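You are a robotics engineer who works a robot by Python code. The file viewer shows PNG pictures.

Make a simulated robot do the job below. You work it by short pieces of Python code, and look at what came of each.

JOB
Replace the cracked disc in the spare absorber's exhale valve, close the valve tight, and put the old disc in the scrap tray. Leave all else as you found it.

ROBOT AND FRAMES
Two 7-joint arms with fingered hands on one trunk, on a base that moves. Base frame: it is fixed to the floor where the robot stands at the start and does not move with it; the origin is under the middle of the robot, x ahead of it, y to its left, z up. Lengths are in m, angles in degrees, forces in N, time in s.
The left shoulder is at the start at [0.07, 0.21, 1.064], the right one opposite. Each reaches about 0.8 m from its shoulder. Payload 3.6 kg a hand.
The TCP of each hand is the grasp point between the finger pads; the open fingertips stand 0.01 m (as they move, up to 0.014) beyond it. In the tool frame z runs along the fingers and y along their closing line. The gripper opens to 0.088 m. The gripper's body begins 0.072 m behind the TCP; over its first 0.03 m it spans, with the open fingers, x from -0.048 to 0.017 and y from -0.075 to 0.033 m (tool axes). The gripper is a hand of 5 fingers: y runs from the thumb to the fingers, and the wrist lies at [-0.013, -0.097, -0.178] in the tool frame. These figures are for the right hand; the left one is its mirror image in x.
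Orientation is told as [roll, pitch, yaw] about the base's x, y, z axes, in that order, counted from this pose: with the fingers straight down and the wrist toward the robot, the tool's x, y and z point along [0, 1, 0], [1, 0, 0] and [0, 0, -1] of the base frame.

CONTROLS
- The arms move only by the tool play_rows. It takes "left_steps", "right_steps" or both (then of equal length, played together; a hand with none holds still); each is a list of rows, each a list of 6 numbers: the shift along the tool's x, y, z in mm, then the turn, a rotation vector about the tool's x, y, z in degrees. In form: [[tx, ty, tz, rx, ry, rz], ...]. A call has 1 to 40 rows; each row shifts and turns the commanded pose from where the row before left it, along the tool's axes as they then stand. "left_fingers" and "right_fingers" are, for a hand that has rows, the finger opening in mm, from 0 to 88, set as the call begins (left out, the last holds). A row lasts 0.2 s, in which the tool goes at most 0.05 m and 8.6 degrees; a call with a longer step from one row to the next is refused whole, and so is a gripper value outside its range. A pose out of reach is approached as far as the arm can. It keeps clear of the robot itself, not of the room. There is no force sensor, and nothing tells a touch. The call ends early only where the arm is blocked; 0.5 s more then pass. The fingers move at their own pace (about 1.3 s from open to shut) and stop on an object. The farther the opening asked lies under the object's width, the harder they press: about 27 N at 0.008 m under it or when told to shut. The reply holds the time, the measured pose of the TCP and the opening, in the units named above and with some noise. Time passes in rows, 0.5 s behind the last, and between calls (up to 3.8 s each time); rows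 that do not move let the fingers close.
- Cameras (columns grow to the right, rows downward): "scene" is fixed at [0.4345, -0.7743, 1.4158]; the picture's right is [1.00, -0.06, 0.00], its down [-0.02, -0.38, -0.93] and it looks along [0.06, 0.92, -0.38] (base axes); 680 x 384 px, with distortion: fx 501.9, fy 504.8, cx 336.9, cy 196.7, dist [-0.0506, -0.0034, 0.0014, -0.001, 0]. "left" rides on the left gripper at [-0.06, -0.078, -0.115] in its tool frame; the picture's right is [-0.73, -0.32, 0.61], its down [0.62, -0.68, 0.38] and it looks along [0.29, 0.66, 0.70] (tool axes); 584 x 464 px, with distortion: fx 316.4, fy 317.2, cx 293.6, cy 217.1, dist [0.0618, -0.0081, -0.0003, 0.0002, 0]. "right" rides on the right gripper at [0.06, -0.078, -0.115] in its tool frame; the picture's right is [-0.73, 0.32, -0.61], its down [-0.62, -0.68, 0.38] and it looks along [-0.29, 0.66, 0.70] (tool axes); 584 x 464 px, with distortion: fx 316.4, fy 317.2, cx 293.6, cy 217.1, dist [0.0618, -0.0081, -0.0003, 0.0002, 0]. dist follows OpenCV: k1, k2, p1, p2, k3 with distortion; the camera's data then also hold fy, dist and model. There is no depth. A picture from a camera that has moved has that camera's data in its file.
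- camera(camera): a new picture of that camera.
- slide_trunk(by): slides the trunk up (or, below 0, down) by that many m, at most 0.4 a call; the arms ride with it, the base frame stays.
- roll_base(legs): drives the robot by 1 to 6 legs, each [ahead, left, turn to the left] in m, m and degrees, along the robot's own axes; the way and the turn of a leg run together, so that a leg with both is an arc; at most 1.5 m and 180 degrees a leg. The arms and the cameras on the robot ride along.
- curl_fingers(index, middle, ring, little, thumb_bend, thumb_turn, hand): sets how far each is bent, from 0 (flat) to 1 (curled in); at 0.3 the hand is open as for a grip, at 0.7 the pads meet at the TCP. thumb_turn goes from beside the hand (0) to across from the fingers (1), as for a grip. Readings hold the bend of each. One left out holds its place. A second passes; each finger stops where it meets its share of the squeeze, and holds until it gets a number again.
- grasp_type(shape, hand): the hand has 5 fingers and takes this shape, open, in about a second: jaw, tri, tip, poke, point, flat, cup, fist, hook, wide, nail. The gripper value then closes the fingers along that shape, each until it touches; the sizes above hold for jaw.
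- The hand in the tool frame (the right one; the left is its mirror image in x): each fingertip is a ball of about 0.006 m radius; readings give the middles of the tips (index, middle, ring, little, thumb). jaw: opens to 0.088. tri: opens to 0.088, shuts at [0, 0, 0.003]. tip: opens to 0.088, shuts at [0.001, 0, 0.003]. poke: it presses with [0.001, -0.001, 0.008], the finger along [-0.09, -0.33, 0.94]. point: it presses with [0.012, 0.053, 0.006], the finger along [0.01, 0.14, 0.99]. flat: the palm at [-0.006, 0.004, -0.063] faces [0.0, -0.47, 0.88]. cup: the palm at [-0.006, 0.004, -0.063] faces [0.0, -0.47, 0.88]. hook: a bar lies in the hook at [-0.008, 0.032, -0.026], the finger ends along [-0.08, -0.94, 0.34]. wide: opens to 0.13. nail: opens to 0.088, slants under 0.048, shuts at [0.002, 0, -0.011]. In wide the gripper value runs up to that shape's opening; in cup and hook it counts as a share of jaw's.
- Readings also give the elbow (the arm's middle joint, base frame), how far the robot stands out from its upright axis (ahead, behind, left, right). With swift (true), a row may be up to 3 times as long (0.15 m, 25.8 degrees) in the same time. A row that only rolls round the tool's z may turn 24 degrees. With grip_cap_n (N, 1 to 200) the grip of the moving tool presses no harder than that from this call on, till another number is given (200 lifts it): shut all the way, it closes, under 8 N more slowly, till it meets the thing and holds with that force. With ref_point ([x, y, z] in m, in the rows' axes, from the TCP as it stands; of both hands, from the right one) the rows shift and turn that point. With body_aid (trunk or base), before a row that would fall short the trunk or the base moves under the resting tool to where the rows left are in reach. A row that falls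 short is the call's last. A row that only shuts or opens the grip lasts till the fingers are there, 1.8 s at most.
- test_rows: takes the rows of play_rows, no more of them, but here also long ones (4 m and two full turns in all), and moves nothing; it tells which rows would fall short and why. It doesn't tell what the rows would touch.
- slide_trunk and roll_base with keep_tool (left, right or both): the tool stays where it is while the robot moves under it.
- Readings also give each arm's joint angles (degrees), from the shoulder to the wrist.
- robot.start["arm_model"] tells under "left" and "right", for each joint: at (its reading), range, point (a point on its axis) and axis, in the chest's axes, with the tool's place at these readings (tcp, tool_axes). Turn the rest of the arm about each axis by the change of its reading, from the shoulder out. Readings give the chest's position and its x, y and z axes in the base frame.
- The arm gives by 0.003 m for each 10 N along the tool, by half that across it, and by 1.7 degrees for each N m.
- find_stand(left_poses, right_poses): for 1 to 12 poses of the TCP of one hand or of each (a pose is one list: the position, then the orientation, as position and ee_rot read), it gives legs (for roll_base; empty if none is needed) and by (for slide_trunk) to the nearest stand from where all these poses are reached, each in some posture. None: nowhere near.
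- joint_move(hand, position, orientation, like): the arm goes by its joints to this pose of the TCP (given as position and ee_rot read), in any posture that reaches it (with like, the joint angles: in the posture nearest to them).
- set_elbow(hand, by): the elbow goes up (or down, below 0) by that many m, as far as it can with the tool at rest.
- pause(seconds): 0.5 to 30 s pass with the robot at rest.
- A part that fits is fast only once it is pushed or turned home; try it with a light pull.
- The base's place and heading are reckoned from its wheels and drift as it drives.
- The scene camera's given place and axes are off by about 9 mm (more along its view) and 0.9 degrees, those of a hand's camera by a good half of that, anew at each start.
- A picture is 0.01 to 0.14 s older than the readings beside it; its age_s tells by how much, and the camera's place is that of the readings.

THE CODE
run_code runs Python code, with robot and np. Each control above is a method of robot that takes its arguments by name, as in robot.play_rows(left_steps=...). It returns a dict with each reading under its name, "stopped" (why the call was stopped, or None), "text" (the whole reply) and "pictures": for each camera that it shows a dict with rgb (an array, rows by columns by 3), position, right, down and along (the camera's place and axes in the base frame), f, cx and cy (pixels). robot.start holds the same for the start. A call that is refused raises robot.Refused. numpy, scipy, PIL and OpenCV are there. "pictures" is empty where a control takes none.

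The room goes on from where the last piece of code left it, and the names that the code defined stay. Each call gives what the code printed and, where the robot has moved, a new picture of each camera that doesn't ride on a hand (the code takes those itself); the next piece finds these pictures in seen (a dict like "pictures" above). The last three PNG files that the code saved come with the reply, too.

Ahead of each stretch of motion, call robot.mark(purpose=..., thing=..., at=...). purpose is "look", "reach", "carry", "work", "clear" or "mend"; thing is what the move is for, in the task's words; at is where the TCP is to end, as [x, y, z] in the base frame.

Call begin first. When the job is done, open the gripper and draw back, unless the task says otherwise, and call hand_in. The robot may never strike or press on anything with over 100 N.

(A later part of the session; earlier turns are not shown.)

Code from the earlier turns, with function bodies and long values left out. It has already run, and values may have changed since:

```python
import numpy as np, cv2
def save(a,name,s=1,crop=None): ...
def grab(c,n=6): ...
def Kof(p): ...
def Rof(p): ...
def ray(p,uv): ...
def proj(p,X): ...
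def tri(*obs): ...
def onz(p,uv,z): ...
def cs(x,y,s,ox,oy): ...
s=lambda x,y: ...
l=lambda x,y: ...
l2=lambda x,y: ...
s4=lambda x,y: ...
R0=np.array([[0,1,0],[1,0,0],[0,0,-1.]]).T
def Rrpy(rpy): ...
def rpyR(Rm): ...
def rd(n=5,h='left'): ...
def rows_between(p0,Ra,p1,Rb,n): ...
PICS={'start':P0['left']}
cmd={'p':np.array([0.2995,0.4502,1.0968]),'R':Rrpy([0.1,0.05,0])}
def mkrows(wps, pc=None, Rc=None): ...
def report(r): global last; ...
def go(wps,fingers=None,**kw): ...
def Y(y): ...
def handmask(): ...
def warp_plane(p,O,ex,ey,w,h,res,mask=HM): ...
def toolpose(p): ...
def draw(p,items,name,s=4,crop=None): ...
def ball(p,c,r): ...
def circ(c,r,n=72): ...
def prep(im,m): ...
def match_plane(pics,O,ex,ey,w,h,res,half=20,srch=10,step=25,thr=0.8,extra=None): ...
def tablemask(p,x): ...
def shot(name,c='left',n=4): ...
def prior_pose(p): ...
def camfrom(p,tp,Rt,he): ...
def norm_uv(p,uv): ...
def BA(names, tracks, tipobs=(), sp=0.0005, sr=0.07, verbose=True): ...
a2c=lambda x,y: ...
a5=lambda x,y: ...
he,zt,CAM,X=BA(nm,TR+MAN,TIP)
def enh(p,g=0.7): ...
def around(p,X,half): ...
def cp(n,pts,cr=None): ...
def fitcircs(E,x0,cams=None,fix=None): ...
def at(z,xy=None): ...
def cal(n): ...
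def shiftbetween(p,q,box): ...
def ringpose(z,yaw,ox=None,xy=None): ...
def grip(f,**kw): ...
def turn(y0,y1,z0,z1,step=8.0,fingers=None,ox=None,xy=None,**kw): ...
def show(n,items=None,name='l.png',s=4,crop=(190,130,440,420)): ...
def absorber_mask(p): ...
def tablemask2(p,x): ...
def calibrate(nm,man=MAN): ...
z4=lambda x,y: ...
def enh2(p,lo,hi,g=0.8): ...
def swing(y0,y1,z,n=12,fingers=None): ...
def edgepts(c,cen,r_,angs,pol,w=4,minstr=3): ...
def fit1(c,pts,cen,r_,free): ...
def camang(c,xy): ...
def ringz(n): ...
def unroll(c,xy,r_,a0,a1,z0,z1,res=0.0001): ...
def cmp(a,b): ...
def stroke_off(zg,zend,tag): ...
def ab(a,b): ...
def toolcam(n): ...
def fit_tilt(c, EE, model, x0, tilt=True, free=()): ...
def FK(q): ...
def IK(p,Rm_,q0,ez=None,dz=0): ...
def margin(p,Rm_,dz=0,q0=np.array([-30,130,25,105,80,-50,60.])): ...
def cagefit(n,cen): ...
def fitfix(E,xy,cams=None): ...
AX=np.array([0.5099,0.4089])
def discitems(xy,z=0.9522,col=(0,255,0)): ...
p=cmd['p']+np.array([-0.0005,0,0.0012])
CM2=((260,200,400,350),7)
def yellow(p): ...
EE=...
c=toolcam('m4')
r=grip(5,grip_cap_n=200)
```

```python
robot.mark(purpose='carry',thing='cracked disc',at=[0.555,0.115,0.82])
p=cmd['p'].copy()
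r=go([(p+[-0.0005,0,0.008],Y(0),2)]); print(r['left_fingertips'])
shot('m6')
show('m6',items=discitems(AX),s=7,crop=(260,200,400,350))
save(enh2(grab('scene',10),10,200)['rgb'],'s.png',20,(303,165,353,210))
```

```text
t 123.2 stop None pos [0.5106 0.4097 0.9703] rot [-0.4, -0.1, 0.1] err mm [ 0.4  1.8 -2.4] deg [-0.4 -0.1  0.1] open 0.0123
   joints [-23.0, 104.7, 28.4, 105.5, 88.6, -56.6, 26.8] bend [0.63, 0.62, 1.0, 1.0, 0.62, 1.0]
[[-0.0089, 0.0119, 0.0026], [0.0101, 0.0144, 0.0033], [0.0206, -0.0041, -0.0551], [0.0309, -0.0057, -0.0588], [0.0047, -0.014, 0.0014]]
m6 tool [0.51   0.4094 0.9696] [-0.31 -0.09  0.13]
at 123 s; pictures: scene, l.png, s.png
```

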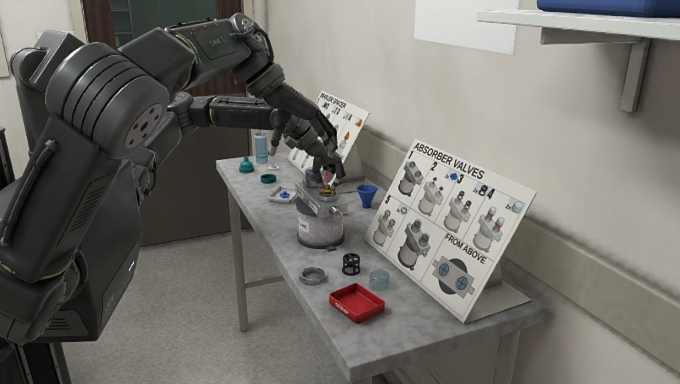

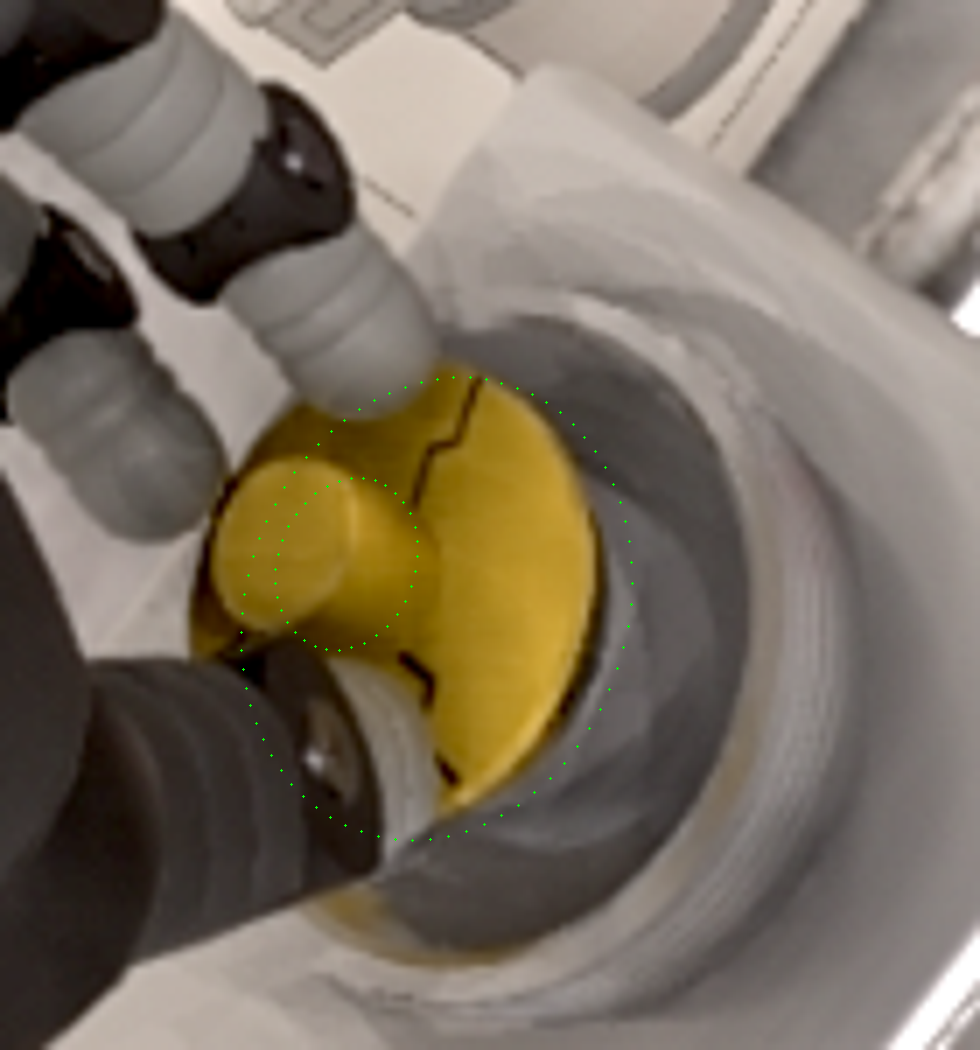

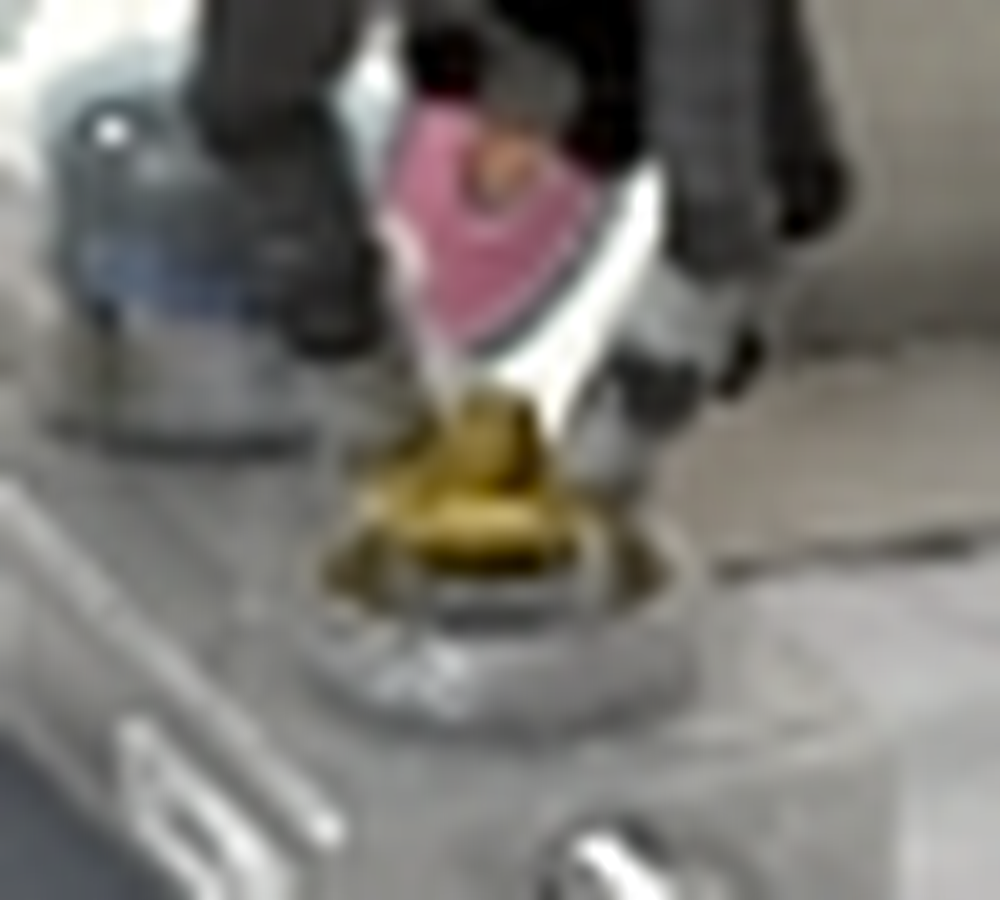

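```python
p=cmd['p'].copy()
r=go([(p+[0,0,0.03],Y(0),4)]); print(r['left_fingertips'])
shot('m7')
show('m7',items=[],s=6,crop=(260,200,430,370))
save(enh2(grab('scene',12),10,220)['rgb'],'s.png',20,(303,158,353,208))
print(shiftbetween(yellow(PICS['m6']),yellow(PICS['m7']),(318,255,348,310)))
```

```text
t 124.5 stop None pos [0.509  0.4094 1.0002] rot [-0.4, -0.1, 0.1] err mm [-1.2  1.5 -2.5] deg [-0.4 -0.1  0.1] open 0.0123
   joints [-20.5, 106.4, 29.9, 103.7, 92.2, -59.9, 25.0] bend [0.63, 0.62, 1.0, 1.0, 0.62, 1.0]
[[-0.0096, 0.0114, 0.0031], [0.0101, 0.0144, 0.0033], [0.0206, -0.0041, -0.0551], [0.0309, -0.0057, -0.0588], [0.0047, -0.014, 0.0014]]
m7 tool [0.5087 0.4095 1.0007] [-0.31 -0.09  0.11]
(array([-0.02,  0.11], dtype=float32), 0.995)
at 125 s; pictures: scene, l.png, s.png
```

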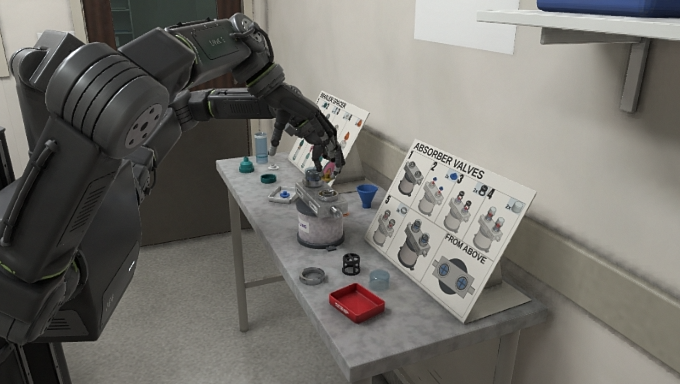

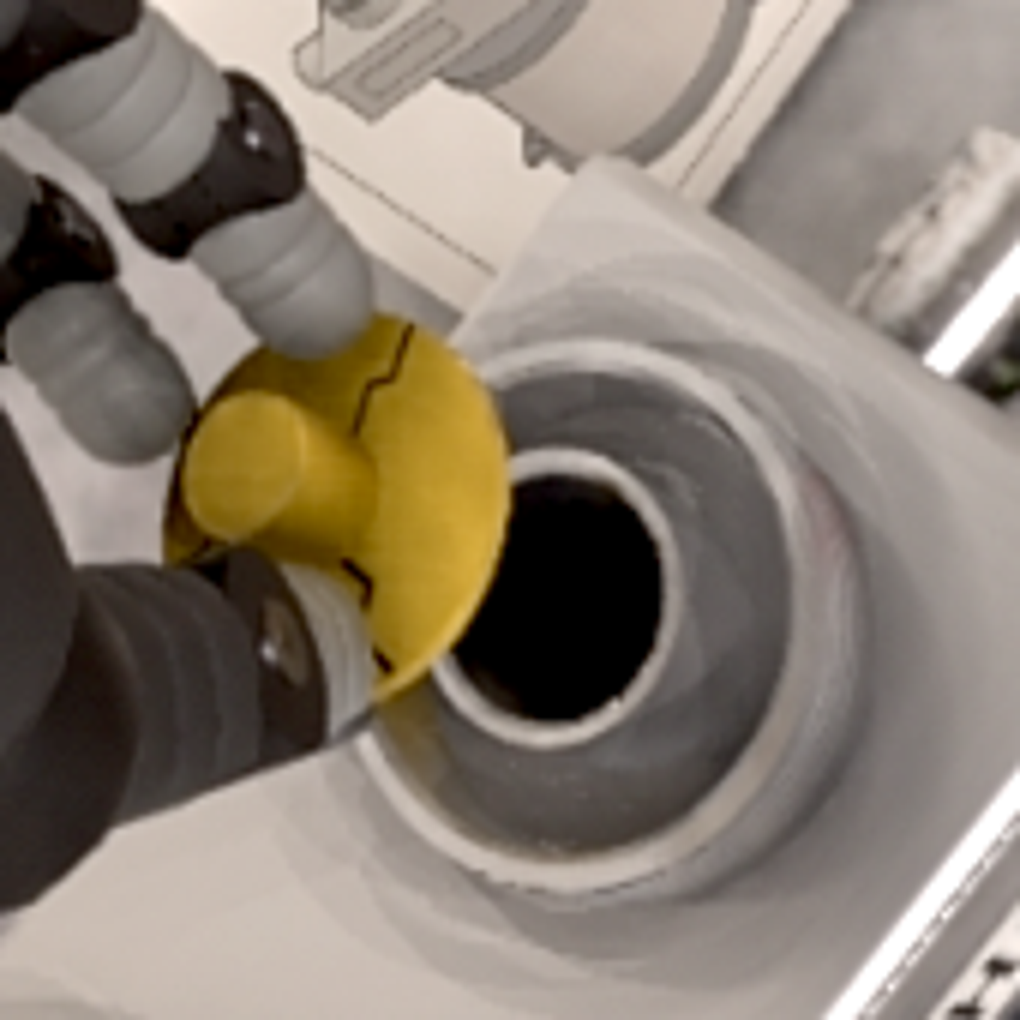

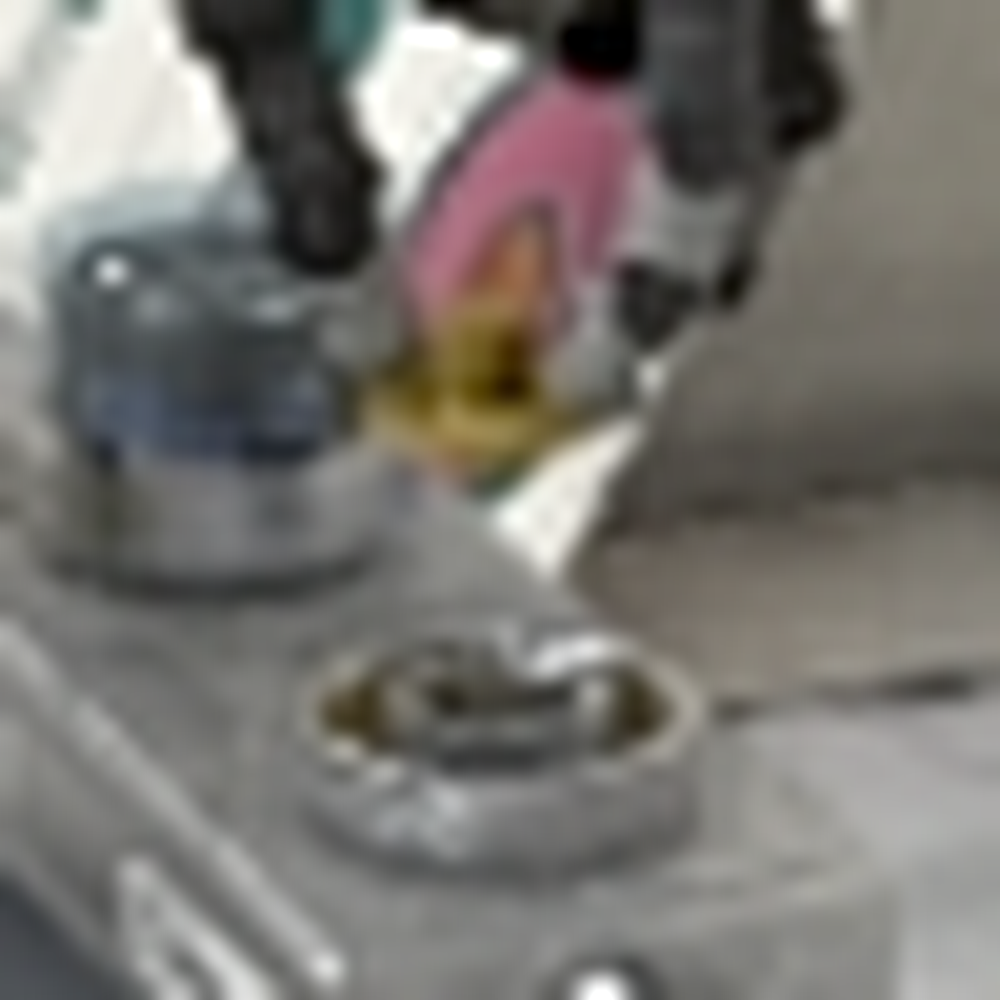

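```python
C7=((260,200,430,370),6)
E3={'seat_in':cp('m7',[(520,482),(570,473),(625,497),(657,550),(662,610),(640,670),(595,712),(545,722),(490,700),(455,655)],C7),
    'seat_out':cp('m7',[(520,453),(575,448),(635,475),(672,530),(683,600),(662,675),(610,730),(545,746),(480,727),(437,675)],C7),
    'rim_in':cp('m7',[(500,390),(570,365),(660,375),(735,425),(780,510),(790,600),(770,700),(710,800),(620,860),(530,868),(440,820),(385,750)],C7),
    'rim_out':cp('m7',[(480,368),(560,342),(640,345),(720,380),(360,740),(400,820),(470,877),(560,897)],C7)}
G3=fitfix(E3,AX)
for n in ('a1','a2','b0'):
    pts={'a1':[(880,133),(1015,75),(1036,185),(893,232)],'a2':[(687,248),(768,177),(843,243),(752,312)],'b0':[(573,230),(643,141),(738,175),(655,281)]}[n]
    print(n,[onz(CAM[n],l2(*q),0.823) for q in pts])
P_scrap=np.array([0.556,0.120])
w1=[([0.525,0.33,0.995],Y(-8),3),([0.55,0.19,0.95],Y(-20),4),([*P_scrap,0.90],Y(-25),3)]
rows,_,_=mkrows(w1); print(robot.test_rows(left_steps=rows)['text'])
print(margin(np.array([*P_scrap,0.90]),Y(-25)),margin(np.array([*P_scrap,0.82]),Y(-25),-0.07))
```

```text
seat_in (array([0.5099, 0.4089, 0.9487, 0.0118]), 0.43, 10) (array([0.5096, 0.4094, 0.9487, 0.0119]), 0.08, 10)
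seat_out (array([0.5099, 0.4089, 0.9495, 0.0142]), 0.45, 10) (array([0.5096, 0.4094, 0.9495, 0.0143]), 0.06, 10)
rim_in (array([0.5099, 0.4089, 0.9477, 0.0237]), 0.48, 12) (array([0.5091, 0.4094, 0.9477, 0.0238]), 0.41, 12)
rim_out (array([0.5099, 0.4089, 0.9449, 0.0271]), 0.75, 8) (array([0.51  , 0.41  , 0.9449, 0.027 ]), 0.14, 8)
a1 [array([0.6101, 0.1083, 0.823 ]), array([0.5438, 0.066 , 0.823 ]), array([0.4938, 0.1424, 0.823 ]), array([0.5575, 0.1828, 0.823 ])]
a2 [array([0.6083, 0.1073, 0.823 ]), array([0.546 , 0.0675, 0.823 ]), array([0.4921, 0.1472, 0.823 ]), array([0.5501, 0.1817, 0.823 ])]
b0 [array([0.6098, 0.1063, 0.823 ]), array([0.5473, 0.0657, 0.823 ]), array([0.4914, 0.1485, 0.823 ]), array([0.5517, 0.1916, 0.823 ])]
every row is in reach
left fingertips at the last pose, as now bent (base frame): [[0.562, 0.107, 0.896], [0.573, 0.124, 0.896], [0.56, 0.143, 0.954], [0.564, 0.152, 0.958], [0.544, 0.131, 0.897]]
(6, array([-59., 141.,  52., 107.,  79., -38.,  50.])) (5, array([-60., 142.,  50., 107.,  77., -37.,  52.]))
at 125 s; pictures: scene
```

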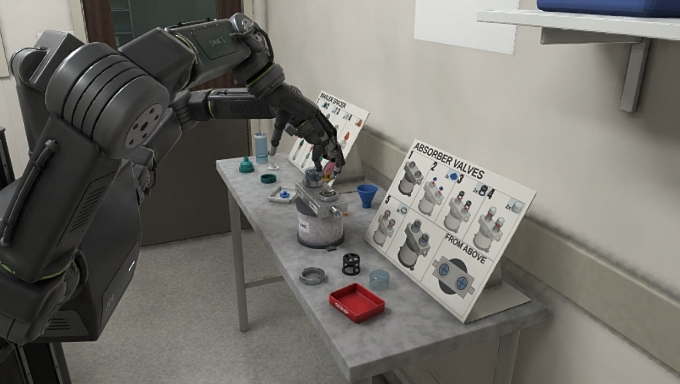

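```python
P_scrap=np.array([0.550,0.126])
robot.mark(purpose='carry',thing='cracked disc',at=[*P_scrap.tolist(),0.82])
w1=[([0.522,0.34,0.995],Y(-8),3),([0.545,0.19,0.95],Y(-22),4),([*P_scrap,0.91],Y(-30),3)]
r=go(w1); print(r['left_fingertips'])
if r['left_opening']>0.005 and abs(r['left_position'][2]-0.91)<0.005:
    r=robot.slide_trunk(by=-0.07); cmd['p']=cmd['p']+[0,0,-0.07]; report(r)
shot('n0'); cal('n0'); save(PICS['n0']['rgb'],'l.png',2)
```

```text
t 127.2 stop None pos [0.5479 0.1275 0.9094] rot [0.0, 0.1, -29.9] err mm [-2.1  1.5 -0.6] deg [0.05 0.09 0.1 ] open 0.0123
   joints [-51.1, 143.1, 43.0, 107.8, 89.4, -31.0, 40.6] bend [0.63, 0.62, 1.0, 1.0, 0.62, 1.0]
[[-0.0101, 0.0129, 0.0032], [0.0101, 0.0144, 0.0033], [0.0206, -0.0041, -0.0551], [0.0309, -0.0057, -0.0588], [0.0047, -0.014, 0.0014]]
t 128.6 stop None pos [0.5493 0.1272 0.8387] rot [0.0, 0.0, -29.9] err mm [-0.7  1.2 -1.3] deg [0.  0.  0.1] open 0.0123
   joints [-51.7, 142.9, 43.5, 107.7, 88.4, -31.1, 41.1] bend [0.63, 0.62, 1.0, 1.0, 0.62, 1.0]
at 129 s; pictures: scene, l.png
```

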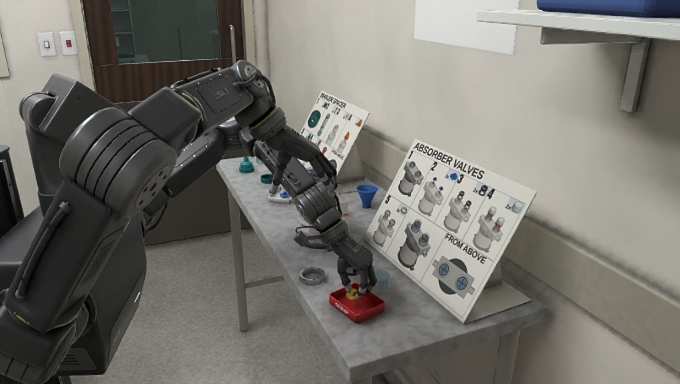

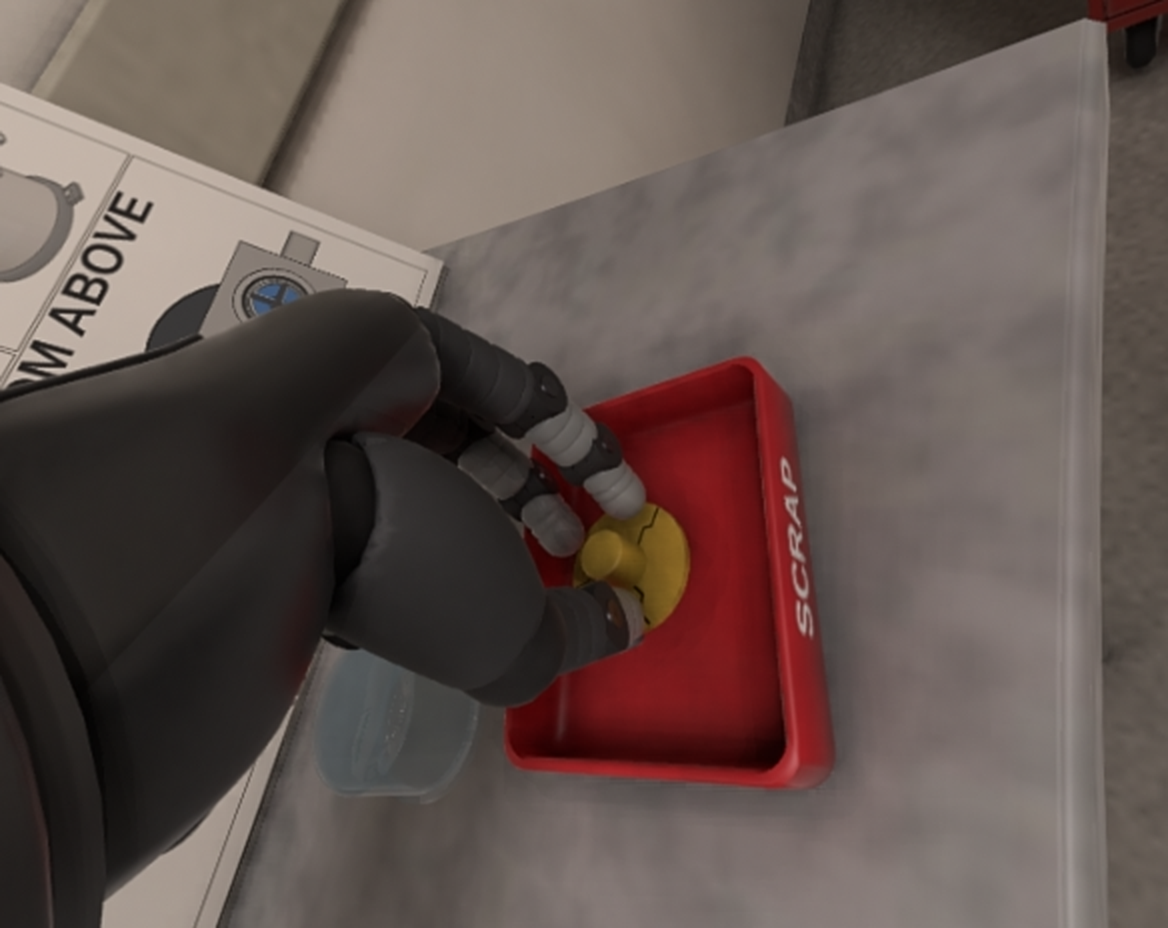

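```python
w=[([*P_scrap,0.825],Y(-30),2),([*P_scrap,0.8205],Y(-30),1)]
rows,_,_=mkrows(w); t=robot.test_rows(left_steps=rows)['text']; print(t)
r=go(w)
shot('n1'); cal('n1')
if r['left_position'][2]<0.823:
    robot.mark(purpose='clear',thing='cracked disc',at=[*P_scrap.tolist(),0.87])
    r=grip(36)
    shot('n2'); cal('n2')
    ims=[draw(enh2(CAM[n],10,150),[],None,5,(250,200,400,360)) for n in ('n1','n2')]
    save(np.hstack(ims),'w2.png')
```

```text
every row is in reach
left fingertips at the last pose, as now bent (base frame): [[0.555, 0.112, 0.817], [0.567, 0.129, 0.817], [0.556, 0.148, 0.875], [0.56, 0.157, 0.879], [0.539, 0.138, 0.818]]
t 129.7 stop None pos [0.5487 0.126  0.8198] rot [0.0, 0.1, -29.9] err mm [-1.3  0.  -0.7] deg [0.05 0.09 0.1 ] open 0.0123
   joints [-53.8, 143.7, 42.2, 107.7, 84.0, -29.1, 44.8] bend [0.63, 0.62, 1.0, 1.0, 0.62, 1.0]
t 130.7 stop None pos [0.5489 0.126  0.8193] rot [0.0, 0.1, -29.9] err mm [-1.1  0.  -1.2] deg [0.05 0.09 0.1 ] open 0.0358
   joints [-53.8, 143.7, 42.2, 107.7, 83.9, -29.0, 44.9] bend [0.53, 0.53, 0.95, 0.96, 0.55, 1.0]
   tips [[-0.0072, 0.0231, 0.0035], [0.0069, 0.0236, 0.0031], [0.0206, -0.0066, -0.0457], [0.0313, -0.0063, -0.0513], [0.0007, -0.0244, 0.003]]
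at 131 s; pictures: scene, w2.png
```

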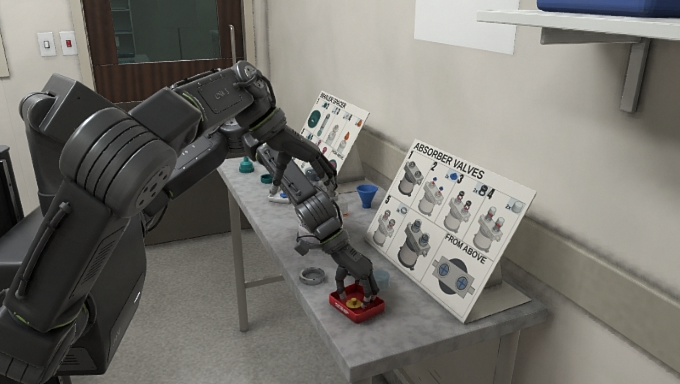

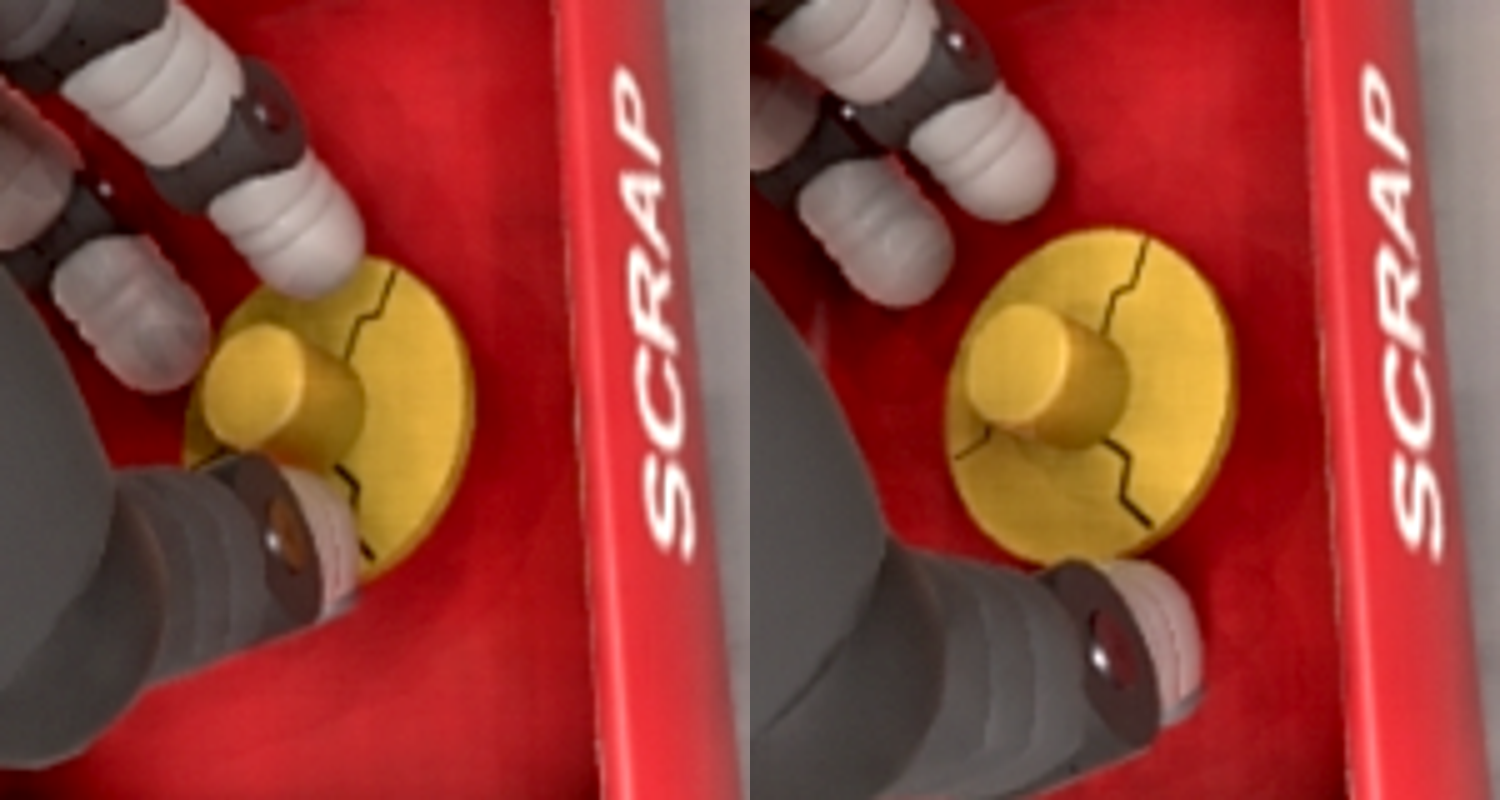

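```python
EE={'disc':cp('n2',[(195,410),(215,320),(280,255),(360,228),(430,250),(470,310),(480,390),(455,470),(400,540),(260,545),(210,480)],((250,200,400,360),5)),
    'knob':cp('n2',[(215,380),(230,330),(275,302),(308,320),(318,360),(300,405),(262,428),(228,415)],((250,200,400,360),5))}
x=fit_tilt(CAM['n2'],EE,{'disc':(0,0.0167),'knob':(0.0103,0.0061)},[*P_scrap,0.81],tilt=False)
lc=lambda x,y:cs(x,y,10,205,345)
print(onz(CAM['a0'],lc(360,445),0.819),onz(CAM['a0'],lc(413,448),0.8085))
P_new=onz(CAM['a0'],lc(413,448),0.8085)[:2]
w=[([*P_scrap,0.86],Y(-28),2),([0.535,0.19,0.95],Y(-18),3),([0.50,0.33,1.015],Y(-5),4),([0.44,0.56,1.015],Y(15),6),([0.405,0.70,0.93],Y(27),4),([*P_new,0.86],Y(30),3)]
rows,_,_=mkrows(w+[([*P_new,0.818],Y(30),2)]); print(np.abs(rows).max(0)); t=robot.test_rows(left_steps=rows)['text']; print(t)
if t.startswith('every'):
    robot.mark(purpose='reach',thing='new disc',at=[*P_new.tolist(),0.819])
    r=go(w,fingers=28)
    shot('p0'); cal('p0'); save(PICS['p0']['rgb'],'l.png',2)
    CP=((280,220,420,360),7); draw(CAM['p0'],discitems(P_new,0.8085),'l2.png',CP[1],CP[0])
```

```text
centre [0.5481 0.1235 0.8097] tilt [-0.  0.] free [] rms 0.31
[0.3881 0.7548 0.819 ] [0.3873 0.7542 0.8085]
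[39.56356622 19.13733932 30.          0.          0.          3.33333333]
every row is in reach
left fingertips at the last pose, as now bent (base frame): [[0.411, 0.761, 0.811], [0.404, 0.774, 0.811], [0.371, 0.771, 0.86], [0.365, 0.779, 0.866], [0.365, 0.743, 0.811]]
t 135.8 stop None pos [0.3856 0.7541 0.8554] rot [-0.4, 0.1, 29.9] err mm [-1.7 -0.1 -4.6] deg [-0.4  -0.11 -0.1 ] open 0.0287
   joints [29.7, 97.4, -33.3, 56.5, 103.0, -54.2, -9.1] bend [0.58, 0.58, 0.95, 0.96, 0.57, 1.0]
at 136 s; pictures: scene, l.png, l2.png
```

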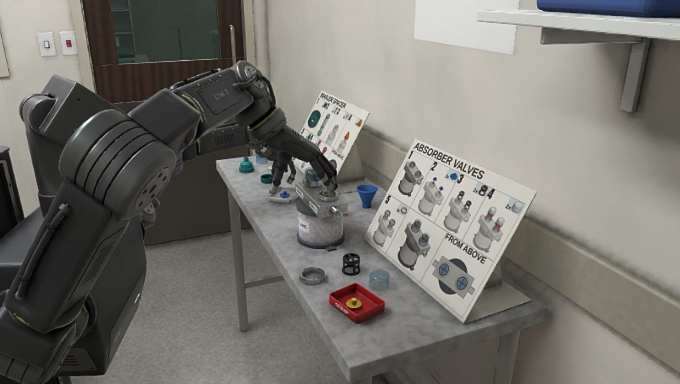

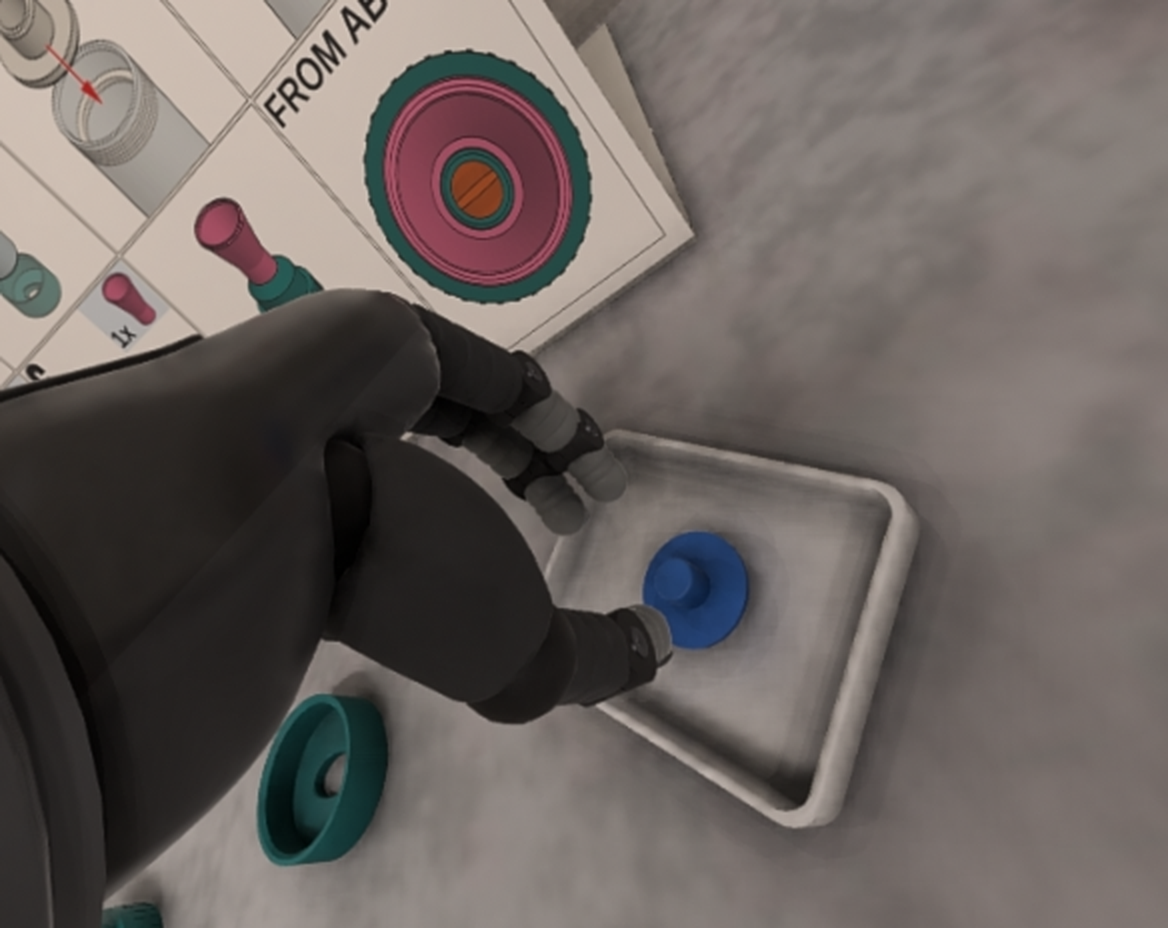

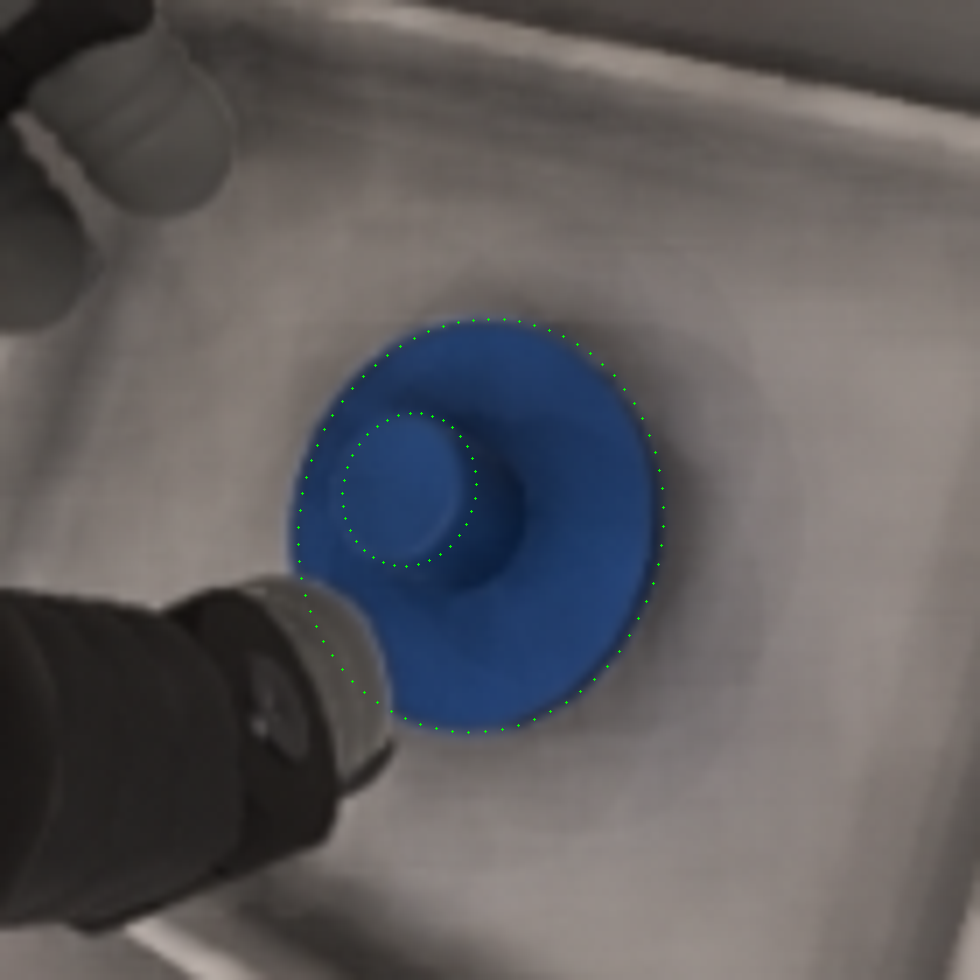

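```python
def blue(p):
    q=dict(p); f=p['rgb'].astype(float); y=np.clip((f[...,2]-f[...,0])*2+60,0,255); q['rgb']=np.dstack([y]*3); return q
EE={'disc':cp('p0',[(288,525),(305,445),(350,380),(420,330),(485,320),(560,340),(625,405),(651,500),(640,590),(595,670),(530,718),(465,731)],CP),
    'knob':cp('p0',[(330,495),(347,440),(400,411),(447,432),(464,480),(446,535),(395,565),(348,545)],CP)}
x=fit_tilt(CAM['p0'],EE,{'disc':(0,0.0167),'knob':(0.0103,0.0061)},[*P_new,0.81],tilt=False)
ND=x[:3].copy(); tp=CAM['p0']['tool'][0]; print(tp)
if abs(ND[2]-0.8095)>0.002: print('check z')
tgt=np.array([ND[0],ND[1],ND[2]+0.0106+0.006])
p=cmd['p']+(tgt-tp)
r=go([(p+[0,0,0.008],Y(30),2),(p,Y(30),2)],fingers=24); print(r['left_fingertips'])
shot('p1'); show('p1',items=discitems(ND[:2],ND[2]),s=7,crop=CM2[0]);
```

```text
centre [0.3872 0.7547 0.8095] tilt [-0.  0.] free [] rms 0.11
[0.38504192 0.7541604  0.85491592]
t 137.0 stop None pos [0.3882 0.7543 0.8259] rot [-0.4, 0.1, 29.9] err mm [-1.2 -0.5 -5.3] deg [-0.4  -0.11 -0.1 ] open 0.0241
   joints [29.1, 96.2, -36.9, 56.1, 105.0, -50.1, -9.8] bend [0.59, 0.59, 0.95, 0.96, 0.59, 1.0]
[[-0.0066, 0.0181, 0.0025], [0.0076, 0.0184, 0.0027], [0.021, -0.0059, -0.0473], [0.0313, -0.0063, -0.0513], [-0.0007, -0.0182, 0.0022]]
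p1 tool [0.3879 0.7547 0.8261] [-0.31  0.16 29.96]
at 137 s; pictures: scene, l.png
```

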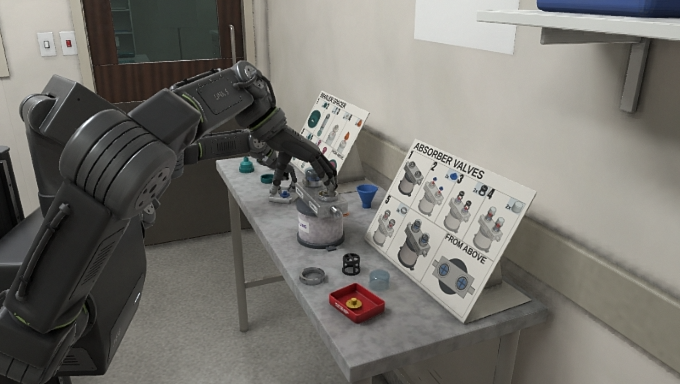

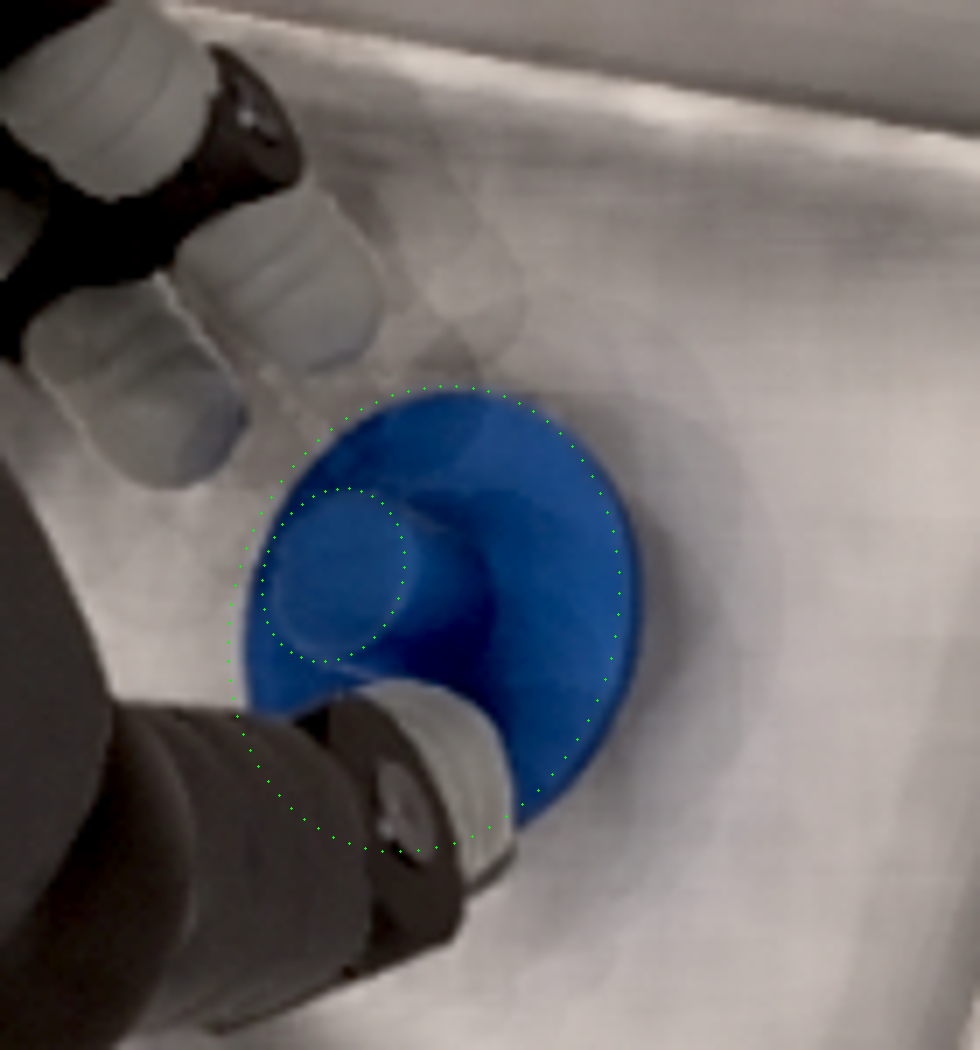

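```python
def contour_pts(p,box,fn,thr):
    g=fn(p)['rgb'][...,0].astype(np.float32)[box[1]:box[3],box[0]:box[2]]
    g=cv2.resize(g,None,fx=8,fy=8,interpolation=cv2.INTER_CUBIC)
    cs_,_=cv2.findContours((g>thr).astype(np.uint8),cv2.RETR_EXTERNAL,cv2.CHAIN_APPROX_NONE)
    c=max(cs_,key=cv2.contourArea)[:,0].astype(float)
    return (c+0.5)/8-0.5+np.array(box[:2])
EE={'disc':cp('p1',[(243,640),(255,565),(300,480),(370,415),(460,390),(540,415),(600,480),(627,570),(617,660),(580,745),(535,803)],CM2),
    'knob':cp('p1',[(275,590),(293,530),(345,495),(395,512),(413,560),(397,620),(345,660),(295,645)],CM2)}
x=fit_tilt(toolcam('p1'),EE,{'disc':(0,0.0167),'knob':(0.0103,0.0061)},[0,0,-0.016],tilt=False)
x2=fit_tilt(toolcam('p1'),{'disc':EE['disc']},{'disc':(0,0.0167)},[0,0,-0.016],tilt=False)
draw(enh2(toolcam('p1'),10,110),discitems(x[:2],x[2]),'l.png',7,CM2[0]);
```

```text
centre [ 0.0005  0.0011 -0.0196] tilt [-0.  0.] free [] rms 0.15
centre [ 0.0004  0.0009 -0.0194] tilt [-0.  0.] free [] rms 0.09
at 137 s; pictures: l.png
```

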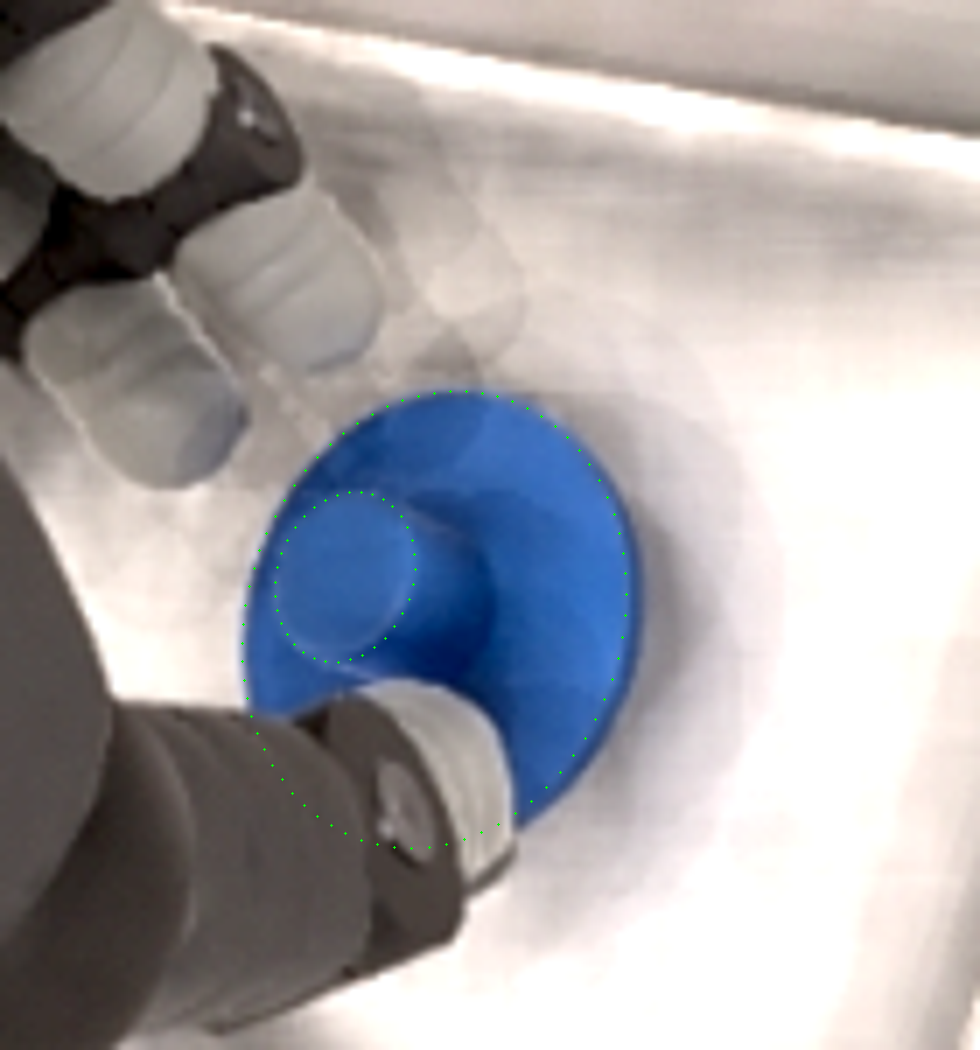

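```python
p=cmd['p']+np.array([0,0,-0.0062])
r=go([(p,Y(30),2)]); print(r['left_fingertips'])
shot('p2'); cal('p2'); print(CAM['p2']['tool'][0])
draw(enh2(toolcam('p2'),10,110),discitems([-0.0012,-0.0007],-0.0106),'l.png',7,CM2[0]);
save(enh2(grab('scene',12),10,220)['rgb'],'s.png',20,(262,172,312,212))
```

```text
t 137.9 stop None pos [0.3875 0.7556 0.8202] rot [-0.4, 0.1, 29.9] err mm [-1.9  0.8 -4.8] deg [-0.4  -0.11 -0.1 ] open 0.0241
   joints [28.9, 95.9, -37.6, 55.9, 105.5, -49.3, -10.1] bend [0.59, 0.59, 0.95, 0.96, 0.59, 1.0]
[[-0.0066, 0.0181, 0.0025], [0.0076, 0.0184, 0.0027], [0.021, -0.0059, -0.0473], [0.0313, -0.0063, -0.0513], [-0.0007, -0.0182, 0.0022]]
[0.38833807 0.7553854  0.82016652]
at 138 s; pictures: scene, l.png, s.png
```

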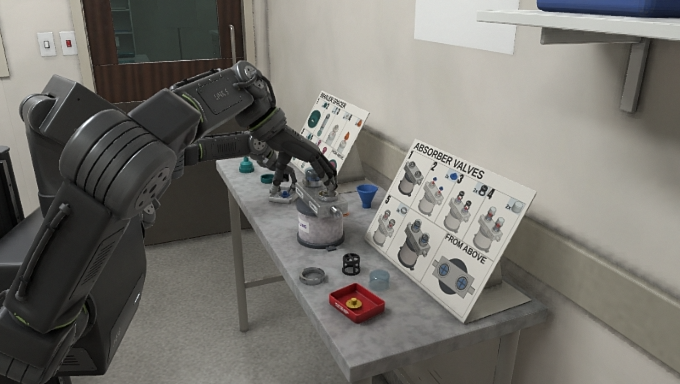

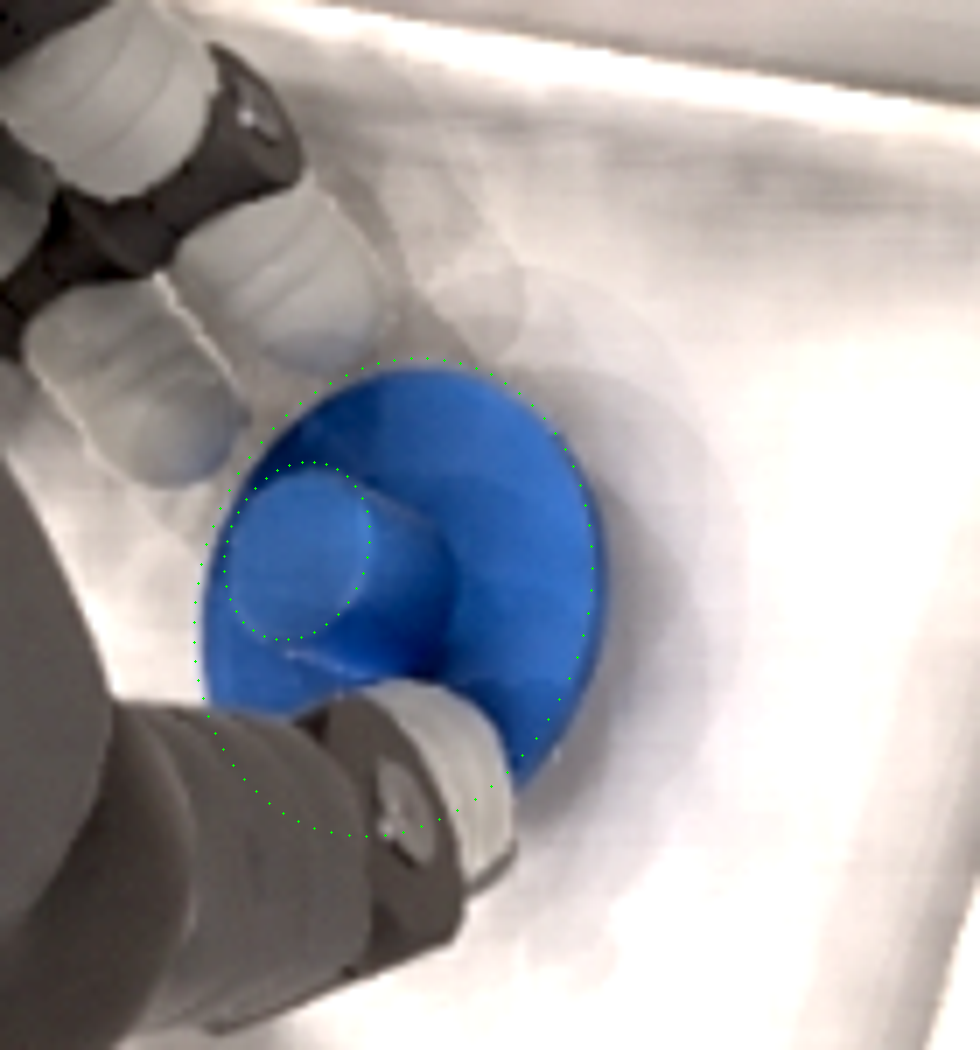

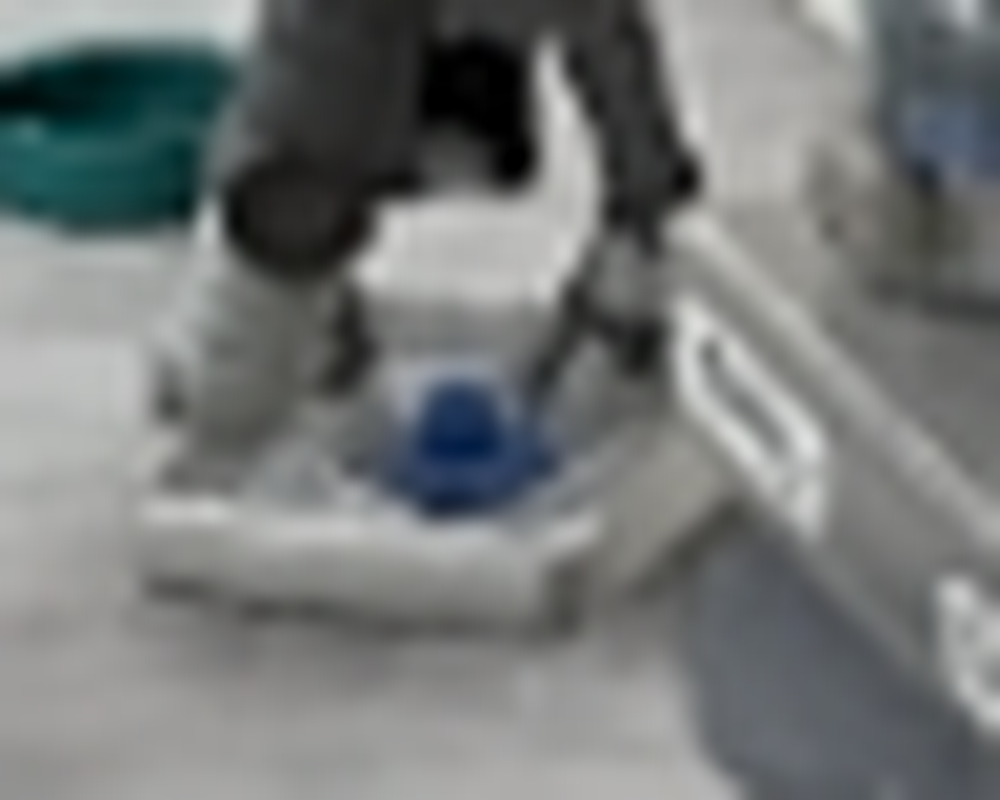

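```python
r=grip(0,grip_cap_n=10)
shot('p3'); cal('p3')
draw(enh2(toolcam('p3'),10,110),discitems([-0.0012,-0.0007],-0.0106),'l.png',7,CM2[0]);
```

```text
t 139.0 stop None pos [0.3873 0.7554 0.8206] rot [-0.4, 0.1, 29.9] err mm [-2.1  0.6 -4.4] deg [-0.4  -0.11 -0.1 ] open 0.0127
   joints [28.9, 95.8, -37.5, 55.9, 105.4, -49.4, -10.1] bend [0.64, 0.67, 0.96, 0.97, 0.63, 1.0]
   tips [[-0.0085, 0.0116, 0.0036], [0.0068, 0.0104, 0.0023], [0.0204, -0.0055, -0.0484], [0.0312, -0.0069, -0.0529], [0.0, -0.0143, 0.0021]]
at 139 s; pictures: scene, l.png
```

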